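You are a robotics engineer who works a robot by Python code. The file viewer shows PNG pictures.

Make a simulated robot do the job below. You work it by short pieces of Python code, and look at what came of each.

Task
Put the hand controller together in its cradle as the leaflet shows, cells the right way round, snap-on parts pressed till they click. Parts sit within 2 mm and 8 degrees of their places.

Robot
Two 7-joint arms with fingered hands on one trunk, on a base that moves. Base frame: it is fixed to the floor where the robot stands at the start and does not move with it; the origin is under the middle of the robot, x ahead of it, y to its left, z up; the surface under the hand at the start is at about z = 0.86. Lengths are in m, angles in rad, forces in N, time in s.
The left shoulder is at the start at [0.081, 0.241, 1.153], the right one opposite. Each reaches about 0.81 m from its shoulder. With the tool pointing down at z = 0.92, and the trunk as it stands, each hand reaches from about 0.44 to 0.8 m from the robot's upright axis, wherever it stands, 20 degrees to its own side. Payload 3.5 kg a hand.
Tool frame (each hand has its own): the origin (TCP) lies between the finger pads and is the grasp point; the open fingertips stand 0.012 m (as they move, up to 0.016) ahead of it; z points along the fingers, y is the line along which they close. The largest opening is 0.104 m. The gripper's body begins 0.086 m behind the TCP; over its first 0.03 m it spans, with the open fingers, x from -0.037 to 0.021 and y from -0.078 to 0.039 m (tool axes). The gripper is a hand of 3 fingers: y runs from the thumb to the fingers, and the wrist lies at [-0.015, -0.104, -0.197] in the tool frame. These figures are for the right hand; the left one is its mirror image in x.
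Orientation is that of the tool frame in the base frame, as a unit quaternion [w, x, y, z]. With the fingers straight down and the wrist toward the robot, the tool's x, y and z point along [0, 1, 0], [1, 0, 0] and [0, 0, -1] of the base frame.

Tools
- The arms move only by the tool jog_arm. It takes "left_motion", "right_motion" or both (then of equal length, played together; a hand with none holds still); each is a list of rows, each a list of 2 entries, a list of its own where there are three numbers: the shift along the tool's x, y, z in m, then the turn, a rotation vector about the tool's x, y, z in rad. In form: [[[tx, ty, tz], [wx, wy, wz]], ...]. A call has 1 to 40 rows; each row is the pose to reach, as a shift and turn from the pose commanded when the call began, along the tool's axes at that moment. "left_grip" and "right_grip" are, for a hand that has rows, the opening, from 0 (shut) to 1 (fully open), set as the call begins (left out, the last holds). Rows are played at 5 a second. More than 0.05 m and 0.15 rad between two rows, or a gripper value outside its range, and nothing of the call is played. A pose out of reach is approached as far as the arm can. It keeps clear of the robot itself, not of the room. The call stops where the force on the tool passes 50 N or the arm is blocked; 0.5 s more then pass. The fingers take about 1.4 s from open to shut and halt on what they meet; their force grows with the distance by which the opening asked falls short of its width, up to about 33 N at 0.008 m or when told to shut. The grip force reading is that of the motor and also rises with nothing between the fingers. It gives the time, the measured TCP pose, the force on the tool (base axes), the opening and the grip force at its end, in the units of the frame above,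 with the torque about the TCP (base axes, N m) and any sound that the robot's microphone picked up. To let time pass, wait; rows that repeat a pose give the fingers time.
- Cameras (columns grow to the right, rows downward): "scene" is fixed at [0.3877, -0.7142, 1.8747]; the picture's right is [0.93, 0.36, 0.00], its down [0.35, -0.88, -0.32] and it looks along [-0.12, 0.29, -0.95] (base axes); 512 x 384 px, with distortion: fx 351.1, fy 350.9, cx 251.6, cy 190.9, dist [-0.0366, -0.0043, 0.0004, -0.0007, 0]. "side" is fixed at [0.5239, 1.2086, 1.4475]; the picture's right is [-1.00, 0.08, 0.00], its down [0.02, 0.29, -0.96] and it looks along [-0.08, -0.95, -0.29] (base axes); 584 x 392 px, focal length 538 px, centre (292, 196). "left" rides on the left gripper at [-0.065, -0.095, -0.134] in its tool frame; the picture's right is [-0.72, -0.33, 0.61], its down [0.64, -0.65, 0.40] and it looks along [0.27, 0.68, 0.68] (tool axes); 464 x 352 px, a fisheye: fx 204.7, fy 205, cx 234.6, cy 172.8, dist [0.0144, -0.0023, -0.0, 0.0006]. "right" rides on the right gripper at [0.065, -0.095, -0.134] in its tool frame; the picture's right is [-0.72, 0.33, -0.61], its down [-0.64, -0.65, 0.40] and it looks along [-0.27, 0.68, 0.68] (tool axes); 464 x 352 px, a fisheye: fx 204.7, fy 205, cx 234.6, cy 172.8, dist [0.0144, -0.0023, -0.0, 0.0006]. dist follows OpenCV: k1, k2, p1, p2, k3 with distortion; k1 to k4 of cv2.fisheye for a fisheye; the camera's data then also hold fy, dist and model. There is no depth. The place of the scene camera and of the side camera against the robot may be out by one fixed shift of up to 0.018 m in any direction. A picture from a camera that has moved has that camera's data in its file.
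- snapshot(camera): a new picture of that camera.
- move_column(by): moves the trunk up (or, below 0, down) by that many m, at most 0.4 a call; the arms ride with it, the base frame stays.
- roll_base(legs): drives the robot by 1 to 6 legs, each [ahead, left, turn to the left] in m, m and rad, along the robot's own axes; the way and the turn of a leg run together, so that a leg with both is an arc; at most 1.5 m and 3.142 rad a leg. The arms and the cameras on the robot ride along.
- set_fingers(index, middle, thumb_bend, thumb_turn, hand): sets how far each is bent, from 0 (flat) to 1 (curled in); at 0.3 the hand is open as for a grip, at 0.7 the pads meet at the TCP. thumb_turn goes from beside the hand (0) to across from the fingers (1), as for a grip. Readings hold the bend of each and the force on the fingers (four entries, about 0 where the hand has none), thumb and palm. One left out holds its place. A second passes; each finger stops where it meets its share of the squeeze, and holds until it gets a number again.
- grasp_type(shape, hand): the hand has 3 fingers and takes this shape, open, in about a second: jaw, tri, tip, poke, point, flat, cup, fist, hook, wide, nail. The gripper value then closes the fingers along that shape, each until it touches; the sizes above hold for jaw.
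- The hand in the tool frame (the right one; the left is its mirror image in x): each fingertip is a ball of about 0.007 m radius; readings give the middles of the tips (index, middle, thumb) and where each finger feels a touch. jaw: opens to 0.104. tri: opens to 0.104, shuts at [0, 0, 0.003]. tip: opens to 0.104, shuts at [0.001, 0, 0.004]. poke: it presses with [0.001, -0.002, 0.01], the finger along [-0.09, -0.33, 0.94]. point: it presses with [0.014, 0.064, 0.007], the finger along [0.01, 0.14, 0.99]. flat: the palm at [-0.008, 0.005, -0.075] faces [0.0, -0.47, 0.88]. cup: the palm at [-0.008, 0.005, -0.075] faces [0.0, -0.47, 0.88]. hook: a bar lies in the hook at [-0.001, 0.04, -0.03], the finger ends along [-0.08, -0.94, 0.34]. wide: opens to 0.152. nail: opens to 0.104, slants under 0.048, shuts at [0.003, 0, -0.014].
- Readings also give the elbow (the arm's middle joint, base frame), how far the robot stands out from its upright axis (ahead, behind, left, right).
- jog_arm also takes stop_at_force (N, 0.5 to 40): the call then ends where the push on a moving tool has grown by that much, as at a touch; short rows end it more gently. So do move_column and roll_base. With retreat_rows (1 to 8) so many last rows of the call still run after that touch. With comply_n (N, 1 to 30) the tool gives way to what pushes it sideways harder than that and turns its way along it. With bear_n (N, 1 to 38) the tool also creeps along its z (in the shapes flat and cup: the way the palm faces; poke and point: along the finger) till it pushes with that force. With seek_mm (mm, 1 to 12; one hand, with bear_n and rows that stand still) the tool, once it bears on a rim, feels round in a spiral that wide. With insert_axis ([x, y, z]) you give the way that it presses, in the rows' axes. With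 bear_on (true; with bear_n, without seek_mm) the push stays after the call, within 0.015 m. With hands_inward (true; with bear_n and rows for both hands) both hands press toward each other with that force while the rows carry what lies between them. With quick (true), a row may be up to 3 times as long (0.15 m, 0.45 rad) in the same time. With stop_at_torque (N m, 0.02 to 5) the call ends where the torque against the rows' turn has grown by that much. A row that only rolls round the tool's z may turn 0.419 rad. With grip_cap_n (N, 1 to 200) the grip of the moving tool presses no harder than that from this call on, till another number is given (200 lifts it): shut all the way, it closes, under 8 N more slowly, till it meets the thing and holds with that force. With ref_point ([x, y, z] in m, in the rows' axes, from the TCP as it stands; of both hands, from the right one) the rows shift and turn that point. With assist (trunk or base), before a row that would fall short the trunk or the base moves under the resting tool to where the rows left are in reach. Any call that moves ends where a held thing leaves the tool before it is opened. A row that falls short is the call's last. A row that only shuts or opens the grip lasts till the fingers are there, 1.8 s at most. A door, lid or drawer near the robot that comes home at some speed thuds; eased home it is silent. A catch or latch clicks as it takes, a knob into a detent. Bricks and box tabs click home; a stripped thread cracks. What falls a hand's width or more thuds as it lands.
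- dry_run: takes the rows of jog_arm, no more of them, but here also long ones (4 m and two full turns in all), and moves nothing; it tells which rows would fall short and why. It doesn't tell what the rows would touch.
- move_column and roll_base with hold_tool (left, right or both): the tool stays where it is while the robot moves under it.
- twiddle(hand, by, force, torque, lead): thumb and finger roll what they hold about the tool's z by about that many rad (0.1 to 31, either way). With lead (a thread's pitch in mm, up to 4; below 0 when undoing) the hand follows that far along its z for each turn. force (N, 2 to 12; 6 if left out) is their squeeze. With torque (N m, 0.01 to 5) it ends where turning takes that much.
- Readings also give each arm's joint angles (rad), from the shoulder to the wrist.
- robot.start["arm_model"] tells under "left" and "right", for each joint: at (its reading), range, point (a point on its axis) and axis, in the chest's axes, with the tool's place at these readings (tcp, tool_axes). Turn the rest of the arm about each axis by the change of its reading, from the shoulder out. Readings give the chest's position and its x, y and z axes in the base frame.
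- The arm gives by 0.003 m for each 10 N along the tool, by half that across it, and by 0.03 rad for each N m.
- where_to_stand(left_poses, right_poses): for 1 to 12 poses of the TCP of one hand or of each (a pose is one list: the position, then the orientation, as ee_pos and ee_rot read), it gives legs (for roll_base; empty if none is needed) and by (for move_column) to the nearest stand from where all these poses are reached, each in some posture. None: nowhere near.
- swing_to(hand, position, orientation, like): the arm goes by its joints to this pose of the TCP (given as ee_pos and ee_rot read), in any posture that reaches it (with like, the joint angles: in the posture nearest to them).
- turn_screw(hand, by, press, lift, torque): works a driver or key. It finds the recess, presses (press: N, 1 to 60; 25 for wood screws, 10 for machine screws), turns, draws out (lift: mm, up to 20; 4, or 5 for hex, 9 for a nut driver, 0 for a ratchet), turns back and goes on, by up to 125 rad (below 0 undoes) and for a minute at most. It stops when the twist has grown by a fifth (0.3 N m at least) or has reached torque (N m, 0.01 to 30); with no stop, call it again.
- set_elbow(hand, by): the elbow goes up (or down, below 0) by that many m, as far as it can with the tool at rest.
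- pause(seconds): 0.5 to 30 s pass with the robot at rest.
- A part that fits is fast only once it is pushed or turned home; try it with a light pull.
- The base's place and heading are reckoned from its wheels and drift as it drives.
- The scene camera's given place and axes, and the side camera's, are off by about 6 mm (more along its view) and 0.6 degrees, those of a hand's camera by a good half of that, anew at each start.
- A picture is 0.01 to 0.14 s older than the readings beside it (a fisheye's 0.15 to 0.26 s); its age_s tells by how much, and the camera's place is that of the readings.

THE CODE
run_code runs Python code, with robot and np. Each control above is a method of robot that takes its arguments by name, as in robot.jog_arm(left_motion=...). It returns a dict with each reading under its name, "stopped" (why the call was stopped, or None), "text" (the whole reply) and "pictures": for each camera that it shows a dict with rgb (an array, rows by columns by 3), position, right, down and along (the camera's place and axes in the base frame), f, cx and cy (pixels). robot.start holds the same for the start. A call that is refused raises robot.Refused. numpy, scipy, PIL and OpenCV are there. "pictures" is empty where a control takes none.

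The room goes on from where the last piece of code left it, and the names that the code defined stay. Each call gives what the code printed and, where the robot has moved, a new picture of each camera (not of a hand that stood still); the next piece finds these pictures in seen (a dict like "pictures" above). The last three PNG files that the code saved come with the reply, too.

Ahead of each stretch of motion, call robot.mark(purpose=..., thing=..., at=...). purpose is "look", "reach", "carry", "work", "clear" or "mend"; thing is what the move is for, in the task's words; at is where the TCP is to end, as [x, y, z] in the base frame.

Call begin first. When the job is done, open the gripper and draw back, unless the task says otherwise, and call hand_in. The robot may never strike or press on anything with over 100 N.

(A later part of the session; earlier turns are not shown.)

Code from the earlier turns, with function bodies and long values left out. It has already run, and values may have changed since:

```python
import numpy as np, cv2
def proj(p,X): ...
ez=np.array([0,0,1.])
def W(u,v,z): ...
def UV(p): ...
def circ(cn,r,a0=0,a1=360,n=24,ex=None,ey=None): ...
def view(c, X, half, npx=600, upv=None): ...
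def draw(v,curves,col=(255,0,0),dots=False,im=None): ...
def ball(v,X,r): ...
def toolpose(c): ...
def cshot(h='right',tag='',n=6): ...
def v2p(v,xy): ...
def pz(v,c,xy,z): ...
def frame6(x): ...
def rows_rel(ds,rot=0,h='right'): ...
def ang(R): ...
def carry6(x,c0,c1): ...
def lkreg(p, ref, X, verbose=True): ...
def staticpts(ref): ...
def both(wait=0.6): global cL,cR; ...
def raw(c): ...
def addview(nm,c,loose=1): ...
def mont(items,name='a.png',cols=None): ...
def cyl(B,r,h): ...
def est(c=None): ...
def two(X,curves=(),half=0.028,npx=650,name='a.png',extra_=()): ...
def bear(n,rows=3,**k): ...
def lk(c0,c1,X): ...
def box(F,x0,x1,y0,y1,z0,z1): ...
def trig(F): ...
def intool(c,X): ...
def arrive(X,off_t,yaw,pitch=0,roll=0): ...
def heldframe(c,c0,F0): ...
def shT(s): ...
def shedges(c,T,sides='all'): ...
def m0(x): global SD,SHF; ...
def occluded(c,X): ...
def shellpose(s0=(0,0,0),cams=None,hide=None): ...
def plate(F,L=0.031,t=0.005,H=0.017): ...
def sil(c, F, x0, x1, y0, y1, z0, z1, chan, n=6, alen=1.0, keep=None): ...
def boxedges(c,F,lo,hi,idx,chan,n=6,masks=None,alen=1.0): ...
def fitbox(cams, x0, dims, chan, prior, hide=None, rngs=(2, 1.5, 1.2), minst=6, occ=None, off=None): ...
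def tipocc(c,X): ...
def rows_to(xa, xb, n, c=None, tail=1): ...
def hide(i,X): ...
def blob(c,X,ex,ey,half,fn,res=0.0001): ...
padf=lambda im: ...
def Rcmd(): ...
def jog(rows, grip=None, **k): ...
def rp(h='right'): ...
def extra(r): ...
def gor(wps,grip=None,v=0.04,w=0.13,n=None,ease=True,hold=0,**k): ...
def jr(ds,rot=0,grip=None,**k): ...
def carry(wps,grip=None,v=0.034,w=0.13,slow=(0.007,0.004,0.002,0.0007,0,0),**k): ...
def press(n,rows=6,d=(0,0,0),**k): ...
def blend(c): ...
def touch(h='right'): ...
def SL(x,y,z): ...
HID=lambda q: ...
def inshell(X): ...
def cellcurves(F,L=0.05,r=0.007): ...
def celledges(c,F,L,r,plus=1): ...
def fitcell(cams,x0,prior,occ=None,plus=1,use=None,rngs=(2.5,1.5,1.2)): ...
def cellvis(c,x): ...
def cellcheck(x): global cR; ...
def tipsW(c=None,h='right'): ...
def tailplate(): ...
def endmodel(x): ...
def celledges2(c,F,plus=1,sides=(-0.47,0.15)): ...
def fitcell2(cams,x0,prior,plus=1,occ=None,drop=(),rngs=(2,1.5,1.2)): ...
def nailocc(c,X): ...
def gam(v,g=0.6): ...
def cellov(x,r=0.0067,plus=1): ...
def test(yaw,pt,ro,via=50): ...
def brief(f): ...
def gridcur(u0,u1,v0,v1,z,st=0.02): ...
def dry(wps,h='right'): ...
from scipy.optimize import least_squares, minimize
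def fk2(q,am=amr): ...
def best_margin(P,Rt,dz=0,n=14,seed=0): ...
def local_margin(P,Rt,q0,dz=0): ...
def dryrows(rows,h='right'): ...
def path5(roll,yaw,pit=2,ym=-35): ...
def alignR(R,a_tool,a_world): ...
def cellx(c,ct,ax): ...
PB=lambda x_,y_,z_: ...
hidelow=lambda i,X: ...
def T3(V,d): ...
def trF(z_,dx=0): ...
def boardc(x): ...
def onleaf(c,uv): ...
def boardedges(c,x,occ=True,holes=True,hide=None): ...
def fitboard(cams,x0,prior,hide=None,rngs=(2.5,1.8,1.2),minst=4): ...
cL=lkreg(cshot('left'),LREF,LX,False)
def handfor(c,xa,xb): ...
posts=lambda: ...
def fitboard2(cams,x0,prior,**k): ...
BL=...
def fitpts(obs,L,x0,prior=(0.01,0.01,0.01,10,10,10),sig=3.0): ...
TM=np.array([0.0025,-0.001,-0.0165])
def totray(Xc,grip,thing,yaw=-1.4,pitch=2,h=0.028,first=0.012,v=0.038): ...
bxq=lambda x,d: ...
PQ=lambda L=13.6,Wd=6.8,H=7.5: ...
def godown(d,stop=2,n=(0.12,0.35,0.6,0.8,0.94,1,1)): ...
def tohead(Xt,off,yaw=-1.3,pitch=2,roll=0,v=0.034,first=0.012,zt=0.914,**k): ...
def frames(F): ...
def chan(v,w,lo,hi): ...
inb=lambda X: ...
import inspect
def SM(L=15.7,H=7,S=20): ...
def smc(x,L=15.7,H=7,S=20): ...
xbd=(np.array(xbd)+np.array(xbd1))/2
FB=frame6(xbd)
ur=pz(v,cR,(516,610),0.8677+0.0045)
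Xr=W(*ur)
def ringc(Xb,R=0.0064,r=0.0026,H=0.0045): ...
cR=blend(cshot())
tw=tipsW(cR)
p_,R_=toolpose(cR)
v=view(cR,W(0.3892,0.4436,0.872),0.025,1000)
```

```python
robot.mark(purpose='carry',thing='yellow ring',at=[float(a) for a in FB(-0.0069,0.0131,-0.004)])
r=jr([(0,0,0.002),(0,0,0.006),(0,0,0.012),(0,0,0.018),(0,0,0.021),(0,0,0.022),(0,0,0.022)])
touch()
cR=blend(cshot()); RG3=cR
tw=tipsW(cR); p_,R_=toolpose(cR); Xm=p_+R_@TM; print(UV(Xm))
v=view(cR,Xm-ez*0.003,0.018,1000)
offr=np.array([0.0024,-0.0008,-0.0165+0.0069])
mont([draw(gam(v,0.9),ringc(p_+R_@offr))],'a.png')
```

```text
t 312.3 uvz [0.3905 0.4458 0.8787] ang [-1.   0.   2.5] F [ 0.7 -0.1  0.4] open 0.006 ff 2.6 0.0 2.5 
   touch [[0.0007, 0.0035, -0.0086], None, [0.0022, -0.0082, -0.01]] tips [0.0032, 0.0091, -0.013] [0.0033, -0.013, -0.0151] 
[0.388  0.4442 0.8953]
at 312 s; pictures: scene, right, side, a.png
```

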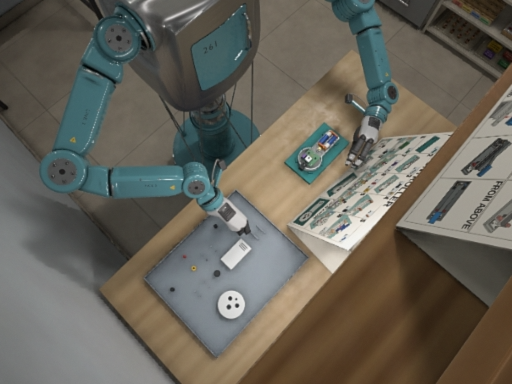

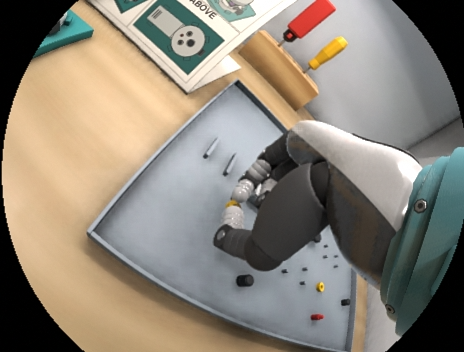

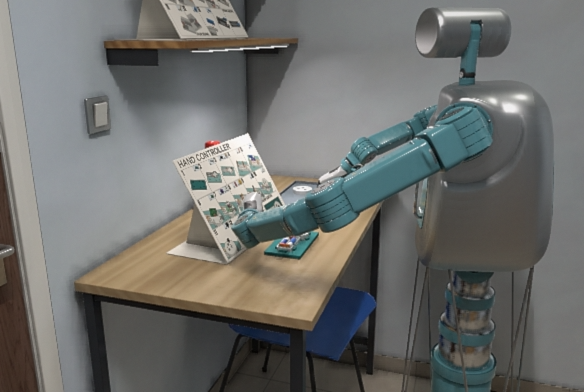

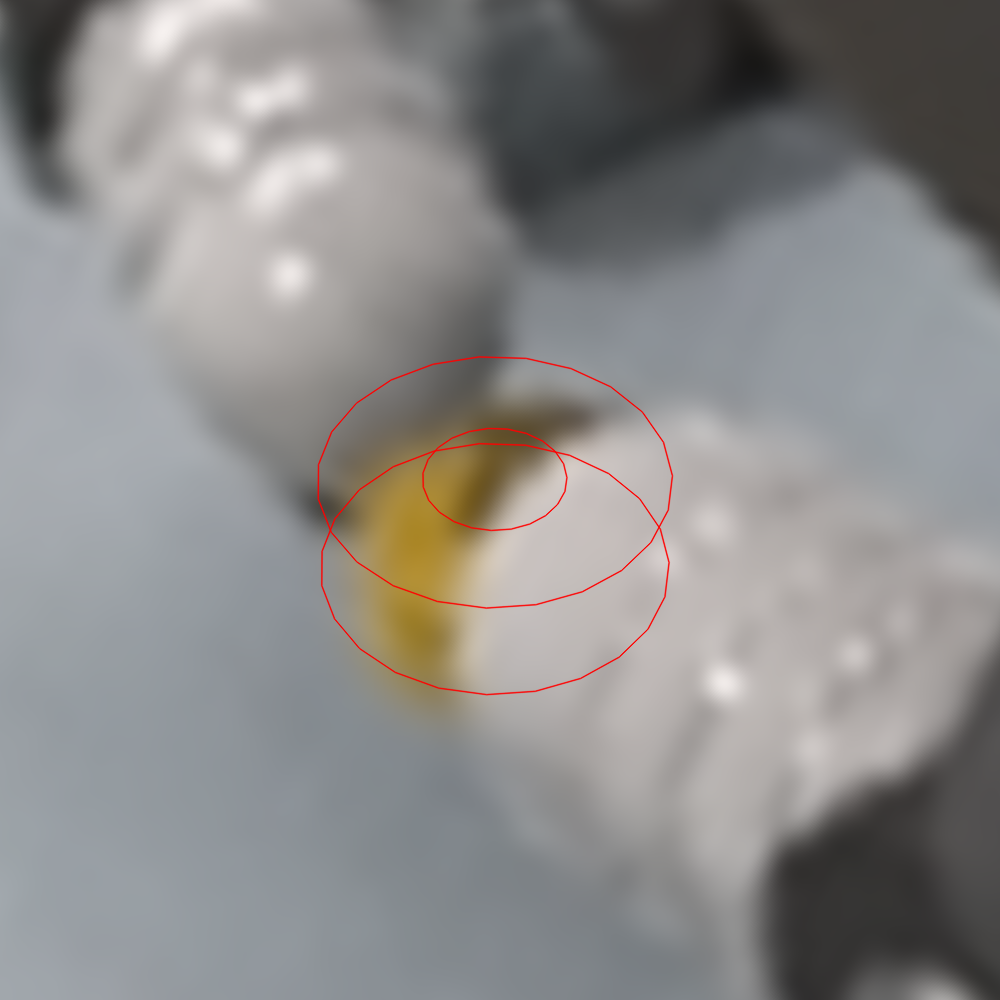

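```python
offr=np.array([0.0024,-0.0015,-0.008])
r=tohead(FB(-0.0069,0.0131,0.013),offr,yaw=-14,pitch=2.5,first=0.008,v=0.032,zt=0.916)
touch(); both(0)
p_,R_=toolpose(cR); print(inb(p_+R_@offr))
vR=view(cR,FB(-0.0069,0.008,0.010),0.02,900); vL=view(cL,FB(-0.0069,0.008,0.011),0.02,900)
cur=ringc(p_+R_@offr)+[circ(FB(-0.0069,0.0131,0.0086),0.0019),circ(FB(-0.0069,0.0131,0),0.0019)]
mont([gam(vR,0.8),gam(vL,0.8),draw(gam(vR,0.8),cur),draw(gam(vL,0.8),cur)],'a.png',cols=2)
```

```text
t 316.3 uvz [0.0888 0.4865 0.8956] ang [-14.2   0.5   2.3] F [-0.2 -0.5 -0.4] open 0.0049 ff 4.5 0.0 4.7 
   touch [[0.0013, 0.0035, -0.0071], None, [0.0031, -0.0083, -0.0086]] tips [0.0043, 0.0076, -0.0131] [0.0041, -0.013, -0.0146] 
reg n 43 rms px 0.10 d [ 0.6  0.4  1.3 -1.7 -1.   1.1] tcp [0.089  0.4864 0.8947]
   reg ang [-14.2    0.5    2.26] cam [0.0879 0.4861 0.8955]
[-6.2363 14.0102 12.5993]
at 316 s; pictures: scene, right, side, a.png
```

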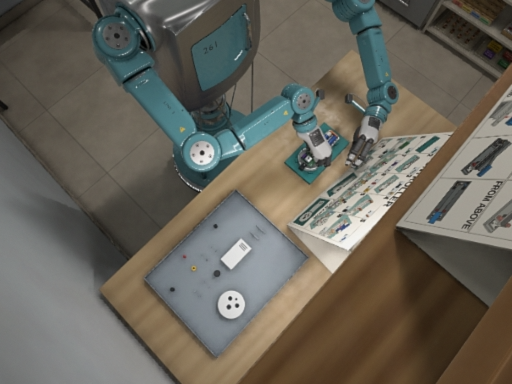

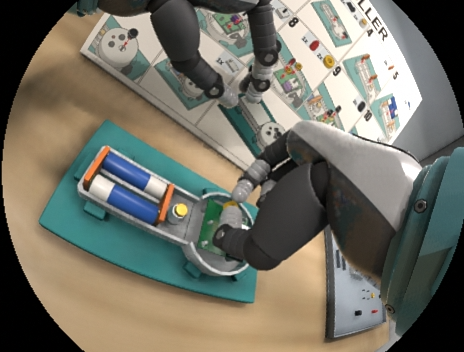

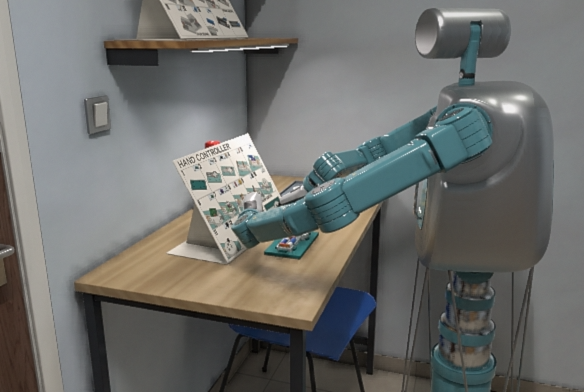

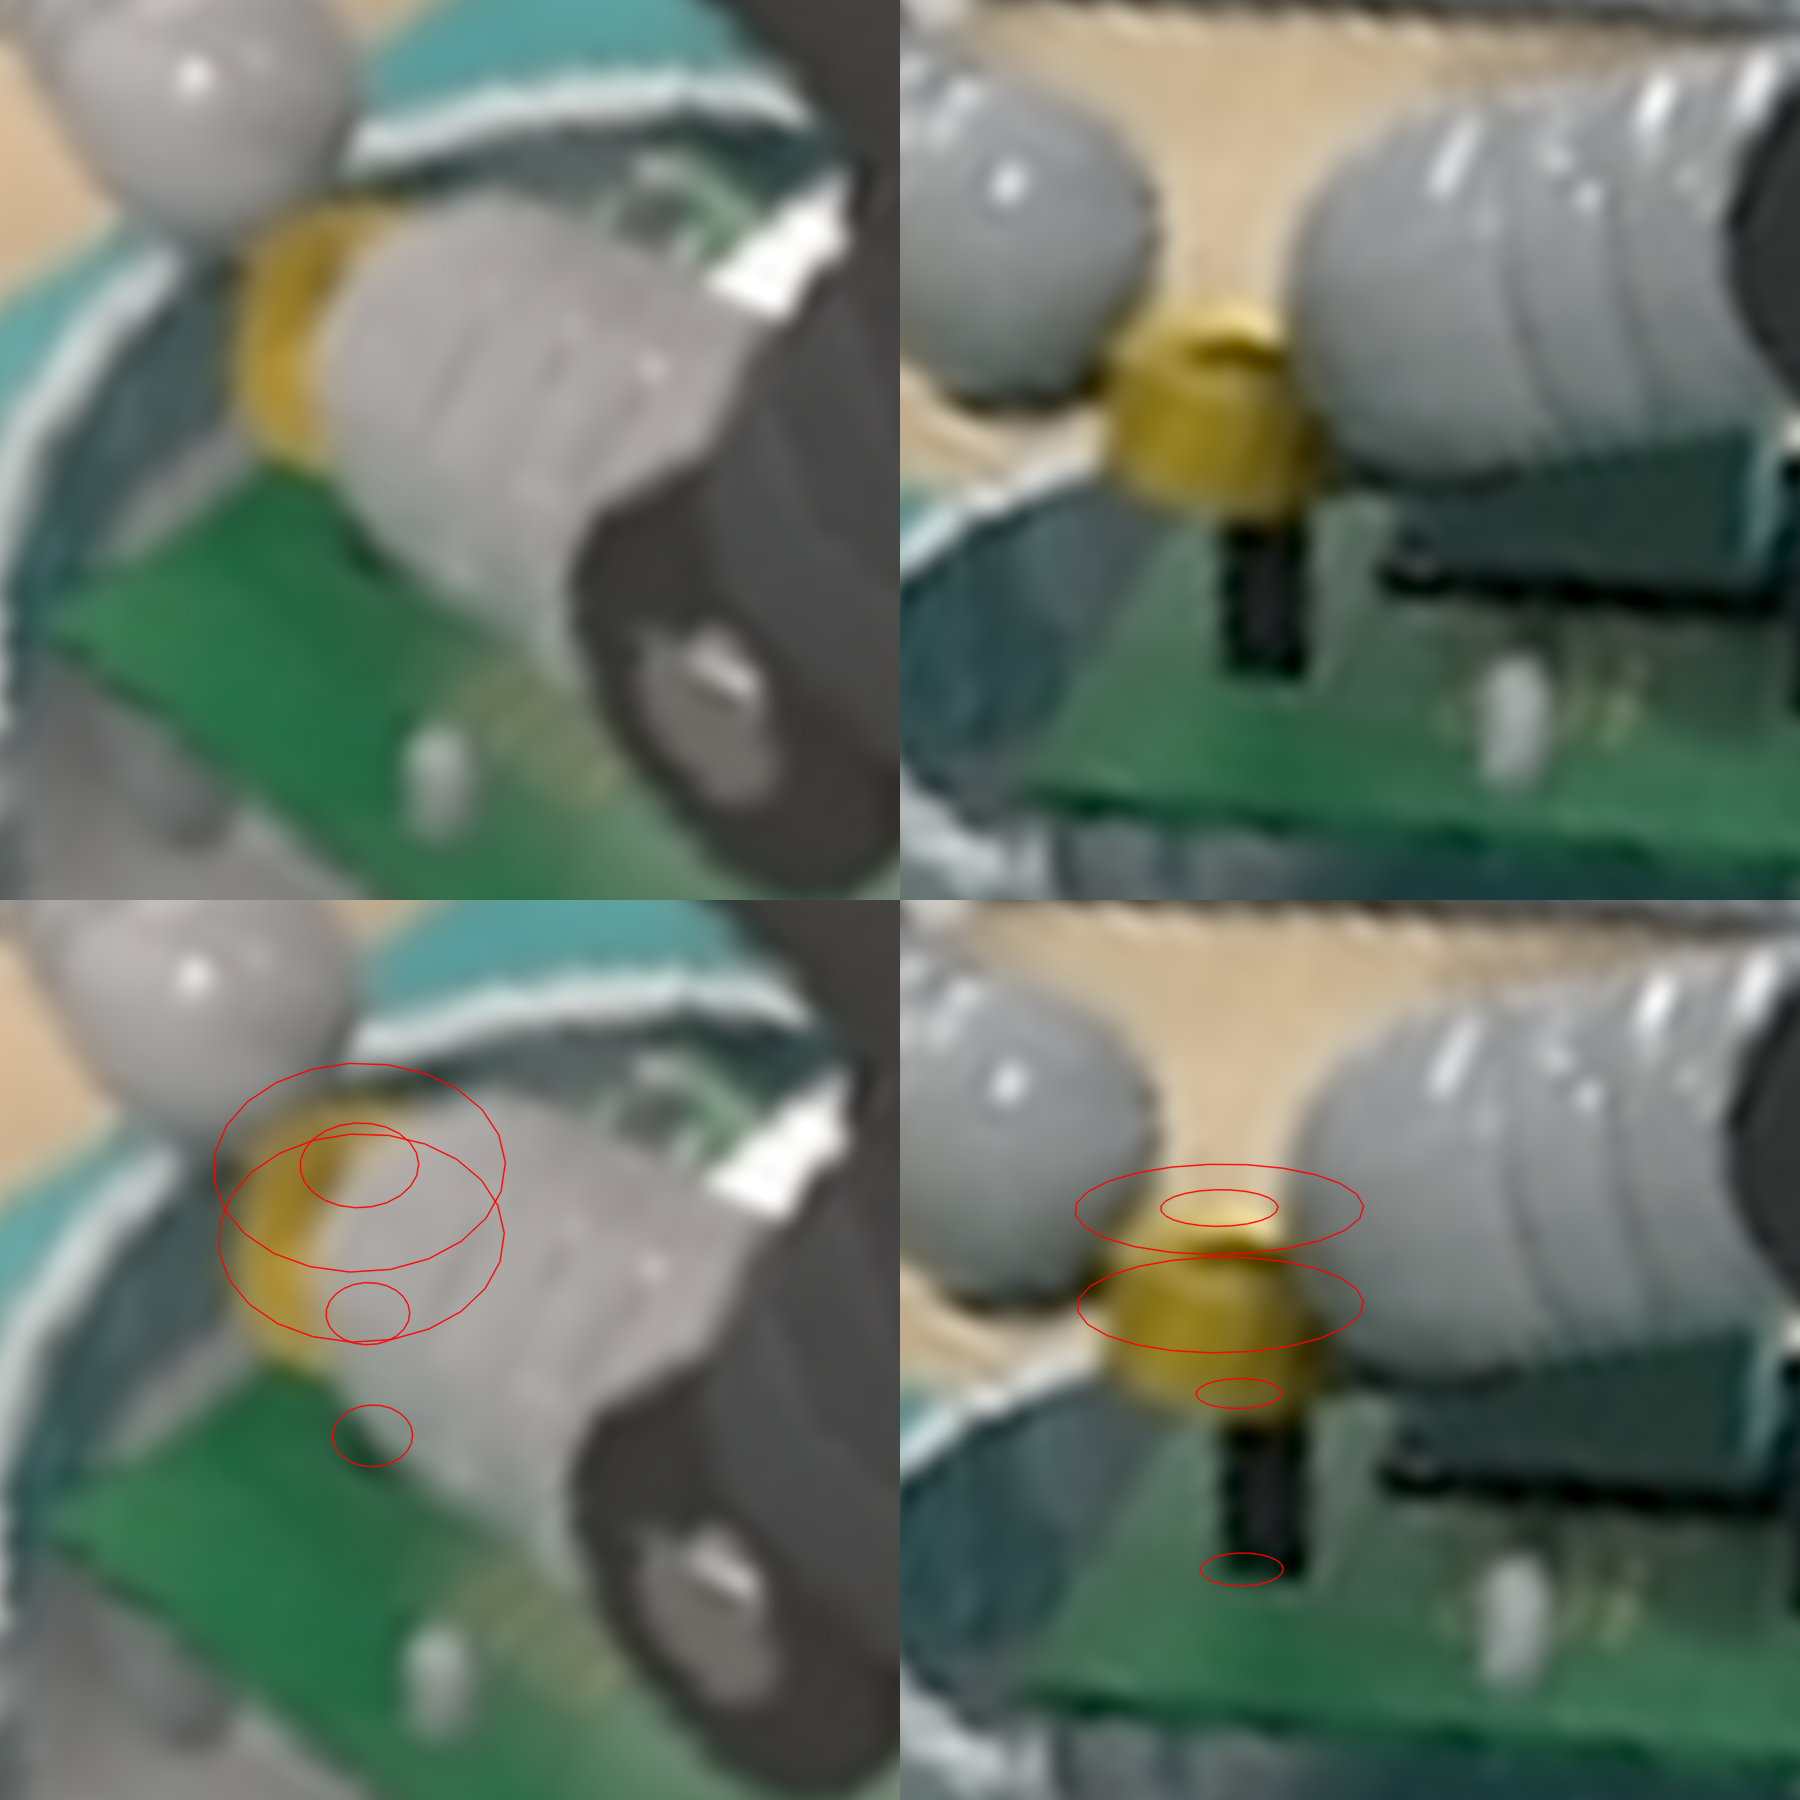

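```python
print(brief(draw)); print(brief(v2p)); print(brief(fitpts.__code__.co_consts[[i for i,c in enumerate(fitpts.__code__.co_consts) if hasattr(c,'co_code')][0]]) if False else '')
print([k for k in vR.keys()])
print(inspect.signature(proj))
```

```text
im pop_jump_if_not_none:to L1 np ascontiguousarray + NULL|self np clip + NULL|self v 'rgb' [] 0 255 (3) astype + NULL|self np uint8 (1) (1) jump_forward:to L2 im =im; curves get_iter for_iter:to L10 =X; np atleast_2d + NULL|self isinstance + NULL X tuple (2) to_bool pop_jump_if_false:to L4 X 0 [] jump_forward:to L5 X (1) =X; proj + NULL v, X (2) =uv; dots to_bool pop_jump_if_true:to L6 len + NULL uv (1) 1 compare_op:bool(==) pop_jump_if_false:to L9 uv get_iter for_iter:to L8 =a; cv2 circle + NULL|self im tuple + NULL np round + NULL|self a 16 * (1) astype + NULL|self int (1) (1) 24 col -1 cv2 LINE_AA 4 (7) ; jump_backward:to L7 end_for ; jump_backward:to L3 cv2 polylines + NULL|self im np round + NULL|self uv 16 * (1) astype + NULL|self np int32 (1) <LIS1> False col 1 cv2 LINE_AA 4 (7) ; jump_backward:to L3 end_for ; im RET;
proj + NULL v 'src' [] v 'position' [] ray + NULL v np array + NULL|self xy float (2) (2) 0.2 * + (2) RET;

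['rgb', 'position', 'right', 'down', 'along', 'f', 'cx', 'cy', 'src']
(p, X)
at 316 s; pictures: none, as the robot has not moved
```

```python
def cylpts(x,R,H,z0=0,n=48):
    F=frame6(x); a=np.linspace(0,2*np.pi,n,endpoint=False)
    return np.array([F(R*np.cos(t),R*np.sin(t),z) for z in (z0,H) for t in a])
def hulld(v,X,pts):
    h=cv2.convexHull(proj(v,X).astype(np.float32))
    return [cv2.pointPolygonTest(h,(float(a),float(b)),True) for a,b in pts]
def fitcyl(sil,x0,R,H,pts=(),prior=(0.003,0.003,0.003,0.01,12,12),sig=6,z0=0):
    x0=np.array(x0,float); pr=np.array(prior,float)
    def f(s):
        x=x0+s*pr; X=cylpts(x,R,H,z0); F=frame6(x); o=[]
        for v,P_ in sil: o+=hulld(v,X,P_)
        for v,l,q in pts: o+=list(proj(v,np.array([F(*l)]))[0]-np.array(q))
        return np.r_[np.array(o)/sig,s]
    s=least_squares(f,np.zeros(6),loss='soft_l1',diff_step=None,x_scale=1,jac=lambda s:np.array([(f(s+e*0.01)-f(s-e*0.01))/0.02 for e in np.eye(6)]).T)
    x=x0+s.x*pr; print('cyl fit',x.round(4),'inb',inb(W(*x[:3])).round(1),'res',(s.fun[:-6]*sig).round(0).astype(int).tolist()); return x
def cylc(x,R,H,r=None):
    F=frame6(x); o=[circ(F(0,0,z),R,ex=F.R[:,0],ey=F.R[:,1]) for z in (0,H)]
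    if r: o+=[circ(F(0,0,z),r,ex=F.R[:,0],ey=F.R[:,1]) for z in (0,H)]
    return o
xbd1=fitpts([(vR,dict(FL=(45,615),ledt=(438,752),ledb=(440,815))),(vL,dict(FL=(120,790),pFb=(366,668),ledt=(617,672),ledb=(612,775),bFL=(480,575)))],BL,xbd,prior=(0.003,0.003,0.0003,1,0.1,0.1),sig=6)
xbd=xbd1; FB=frame6(xbd)
u_=UV(p_+R_@offr)
xr=fitcyl([(vR,[(236,300),(234,380),(262,445),(300,468),(350,200),(270,235)]),(vL,[(203,420),(208,465),(270,510),(370,527),(335,303)])],[u_[0],u_[1],u_[2]-0.002,0,0,0],0.0063,0.0045,pts=[(vL,(0,0,0.0045),(335,355))])
cur=cylc(xr,0.0063,0.0045,0.0026)+[circ(FB(-0.0069,0.0131,0.0086),0.0019),circ(FB(-0.0069,0.0131,0),0.0019)]
mont([draw(gam(vR,0.8),cur),draw(gam(vL,0.8),cur)],'a.png',cols=2)
```

```text
pts fit [ 0.0925  0.47    0.8902 -1.4302 -0.3691 -0.2814] res [-1, 12, 6, -6, 5, 10, -16, -2, -2, -1, -4, -15, 0, 6, 4, 3]
cyl fit [ 0.0867  0.4848  0.9002  0.     -6.6703  6.6172] inb [-6.1 14.6 10.1] res [2, -3, -2, 3, -2, -2, 9, 6, -2, -8, 3, 6, 7]
at 316 s; pictures: a.png
```

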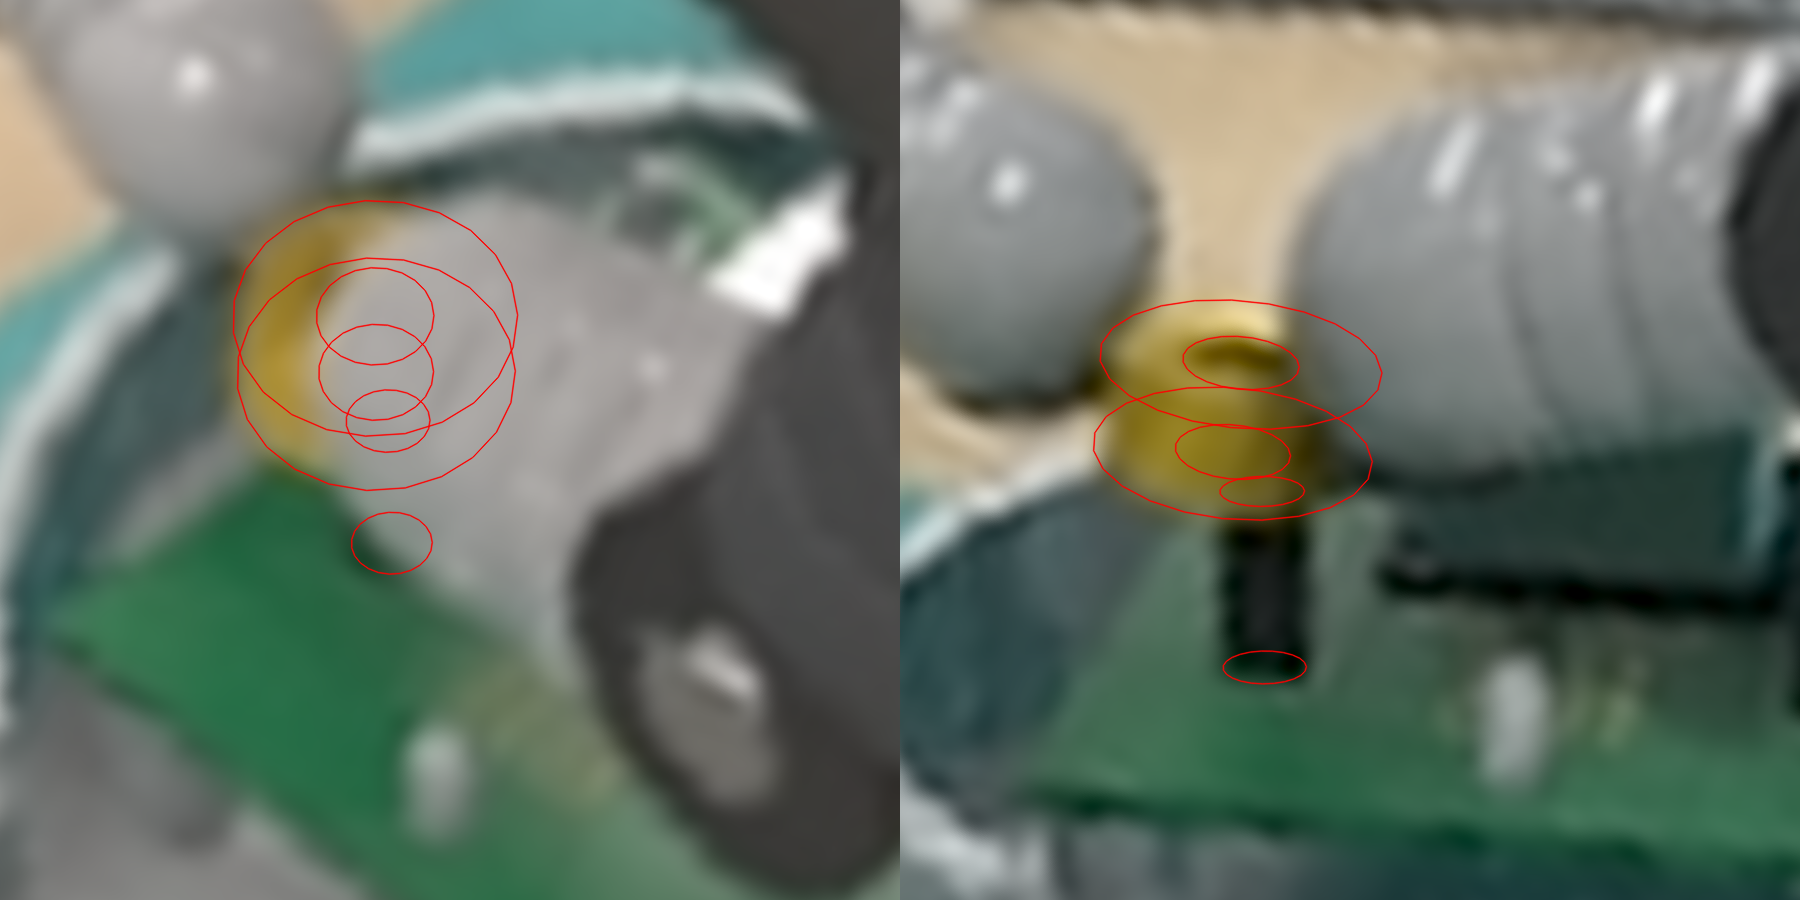

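```python
print(brief(tipsW))
tw=tipsW(cR); print([inb(t).round(1) for t in tw])
vL2=view(cL,FB(-0.0069,0.005,0.013),0.032,1000); vR2=view(cR,FB(-0.0069,0.005,0.013),0.032,1000)
mont([draw(gam(vv,0.8),[ball(vv,t,0.007) for t in (tw[0],tw[2])]+[circ(FB(-0.0069,s*0.0131,0.0086),0.0019) for s in (1,-1)]) for vv in (vR2,vL2)],'a.png',cols=2)
```

```text
c pop_jump_if_not_none:to L1 pose + NULL h (1) jump_forward:to L2 toolpose + NULL c (1) unpack_sequence =p, R; c pop_jump_if_not_none:to L3 ST jump_forward:to L4 c 'st' [] =st, p; np array + NULL|self st, h '_fingertips' + [] (1) 0 0 ZB <LIS3> - R T @ + RET;
[array([-6.3, 24. , 20. ]), array([ 2.9,  8.7, 62.7]), array([-10.7,   3.8,  20.6])]
at 316 s; pictures: a.png
```

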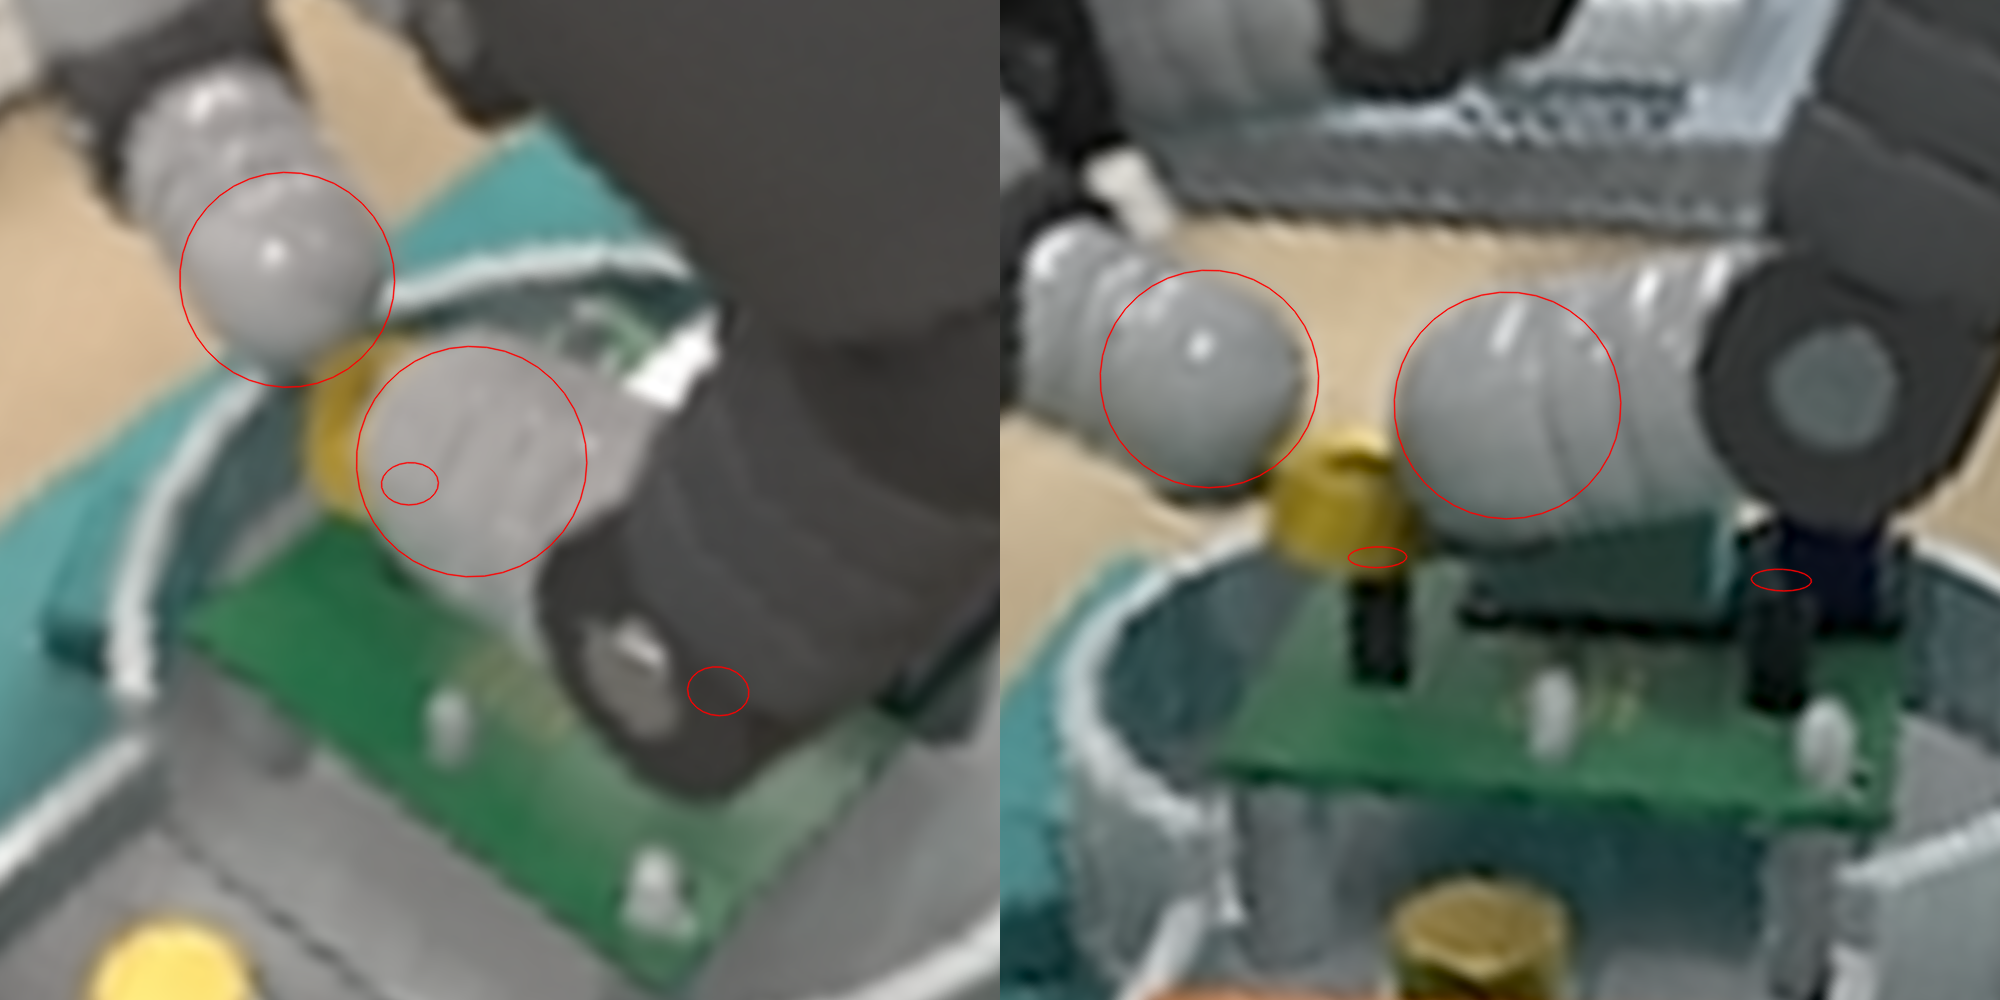

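```python
RC0=cR; xr0=xr.copy()
r=jr([(-0.0006,-0.0013,-0.0004),(-0.0006,-0.0014,-0.0007),(-0.0006,-0.0014,-0.0007)],stop_at_force=1.5)
both(0)
xr=heldframe(cR,RC0,frame6(xr0)); print(inb(W(*xr[:3])))
vR=view(cR,FB(-0.0069,0.010,0.010),0.016,900); vL=view(cL,FB(-0.0069,0.010,0.010),0.016,900)
cur=cylc(xr,0.0063,0.0045,0.0026)+[circ(FB(-0.0069,0.0131,0.0086),0.0019),circ(FB(-0.0069,0.0131,0),0.0019)]
mont([gam(vR,0.8),gam(vL,0.8),draw(gam(vR,0.8),cur),draw(gam(vL,0.8),cur)],'a.png',cols=2)
```

```text
t 317.1 uvz [0.0873 0.4835 0.8949] ang [-14.2   0.3   2.3] F [ 0.2 -0.6  0.8] open 0.0049 ff 5.1 0.0 5.2 
reg n 44 rms px 0.10 d [-0.1 -0.6  0.3 -0.6  0.3  1.2] tcp [0.0884 0.4843 0.8942]
   reg ang [-14.16   0.44   2.29] cam [0.0886 0.4837 0.8942]
[-6.6263 12.428   9.6189]
at 317 s; pictures: scene, side, a.png
```

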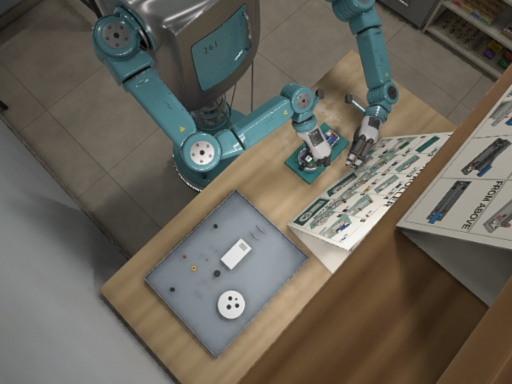

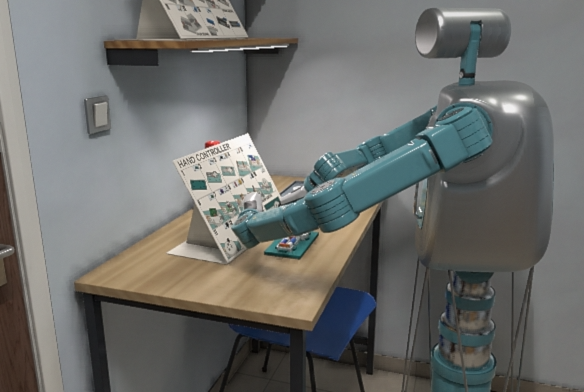

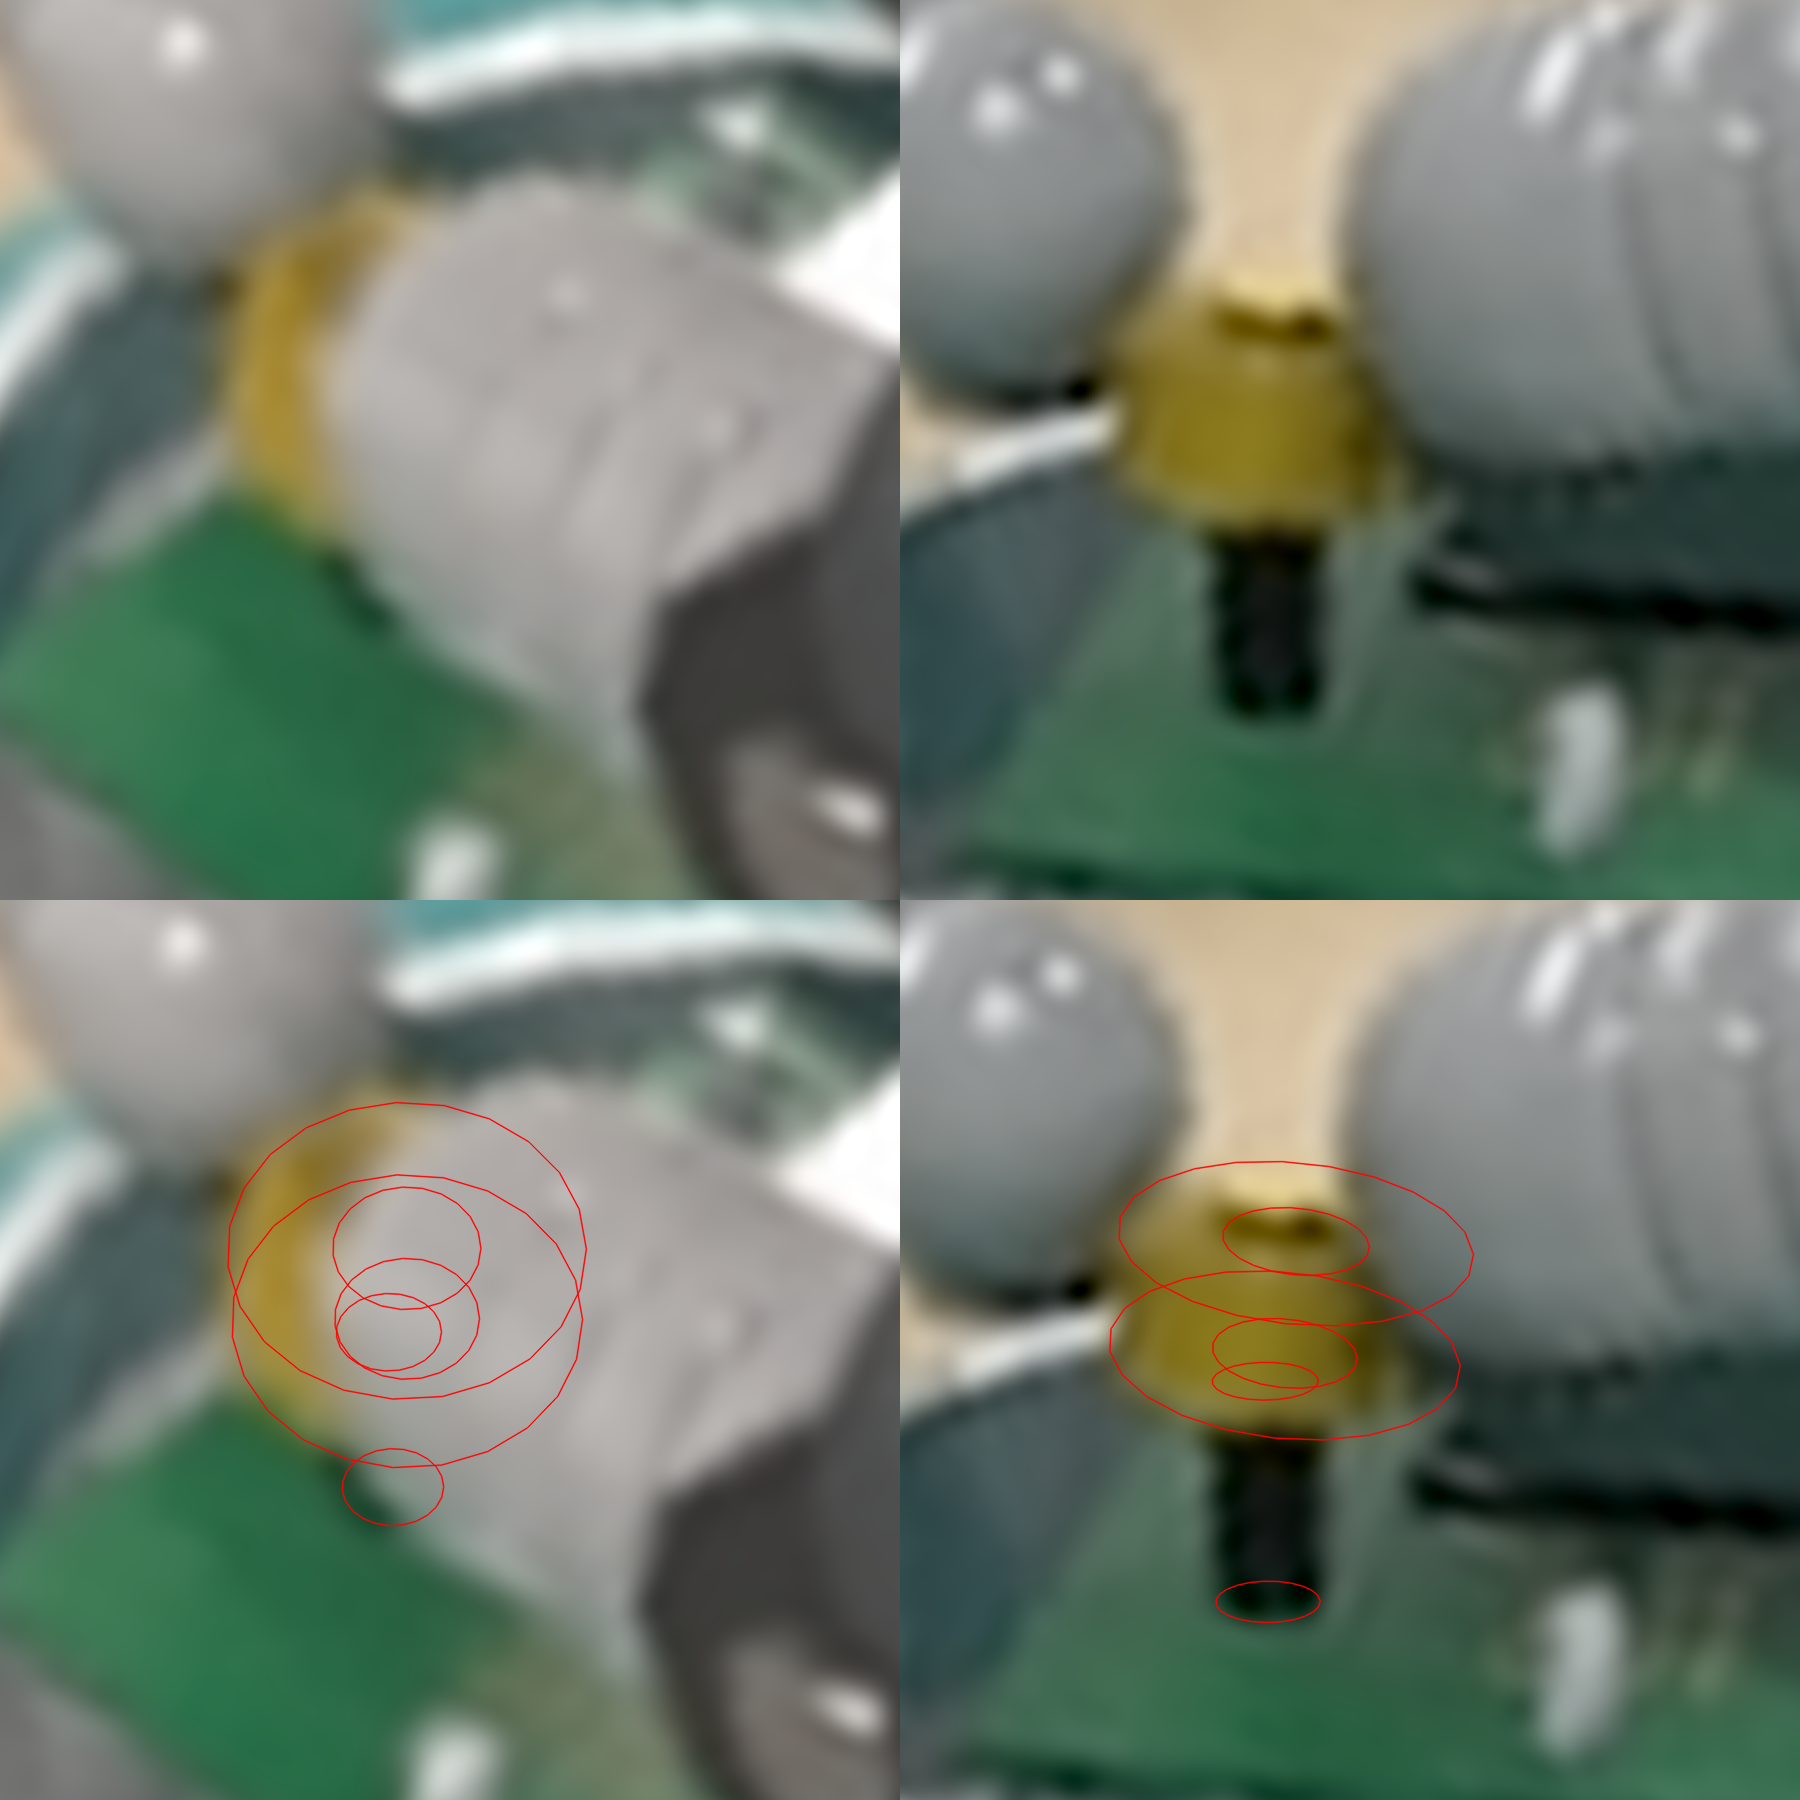

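```python
r=jr([(-0.0001,0.0002,-0.0012),(-0.0001,0.0003,-0.0026),(-0.0001,0.0003,-0.004),(-0.0001,0.0003,-0.0049),(-0.0001,0.0003,-0.005)],stop_at_force=1.8)
touch(); both(0)
xr=heldframe(cR,RC0,frame6(xr0)); print(inb(W(*xr[:3])))
vR=view(cR,FB(-0.0069,0.006,0.008),0.024,900); vL=view(cL,FB(-0.0069,0.003,0.009),0.024,900)
cur=cylc(xr,0.0062,0.0045,0.0026)+[circ(FB(-0.0069,0.0131,0.0086),0.0019),circ(FB(-0.0069,0.0131,0),0.0019)]
mont([gam(vR,0.8),gam(vL,0.8),draw(gam(vR,0.8),cur),draw(gam(vL,0.8),cur)],'a.png',cols=2)
```

```text
t 318.4 uvz [0.0878 0.4852 0.8896] ang [-14.2   0.5   2.3] F [ 1.2  0.5 -0.2] open 0.0049 ff 5.2 0.0 5.3 
   touch [[0.001, 0.0033, -0.0079], None, [0.0028, -0.0078, -0.0076]] tips [0.004, 0.0095, -0.0136] [0.0027, -0.0131, -0.0154] 
reg n 44 rms px 0.09 d [ 0.4 -0.3 -0.1  0.   0.2  1.5] tcp [0.089  0.4851 0.8894]
   reg ang [-14.13   0.45   2.28] cam [0.0889 0.4849 0.889 ]
[-6.1399 13.3393  4.7836]
at 318 s; pictures: scene, right, side, a.png
```

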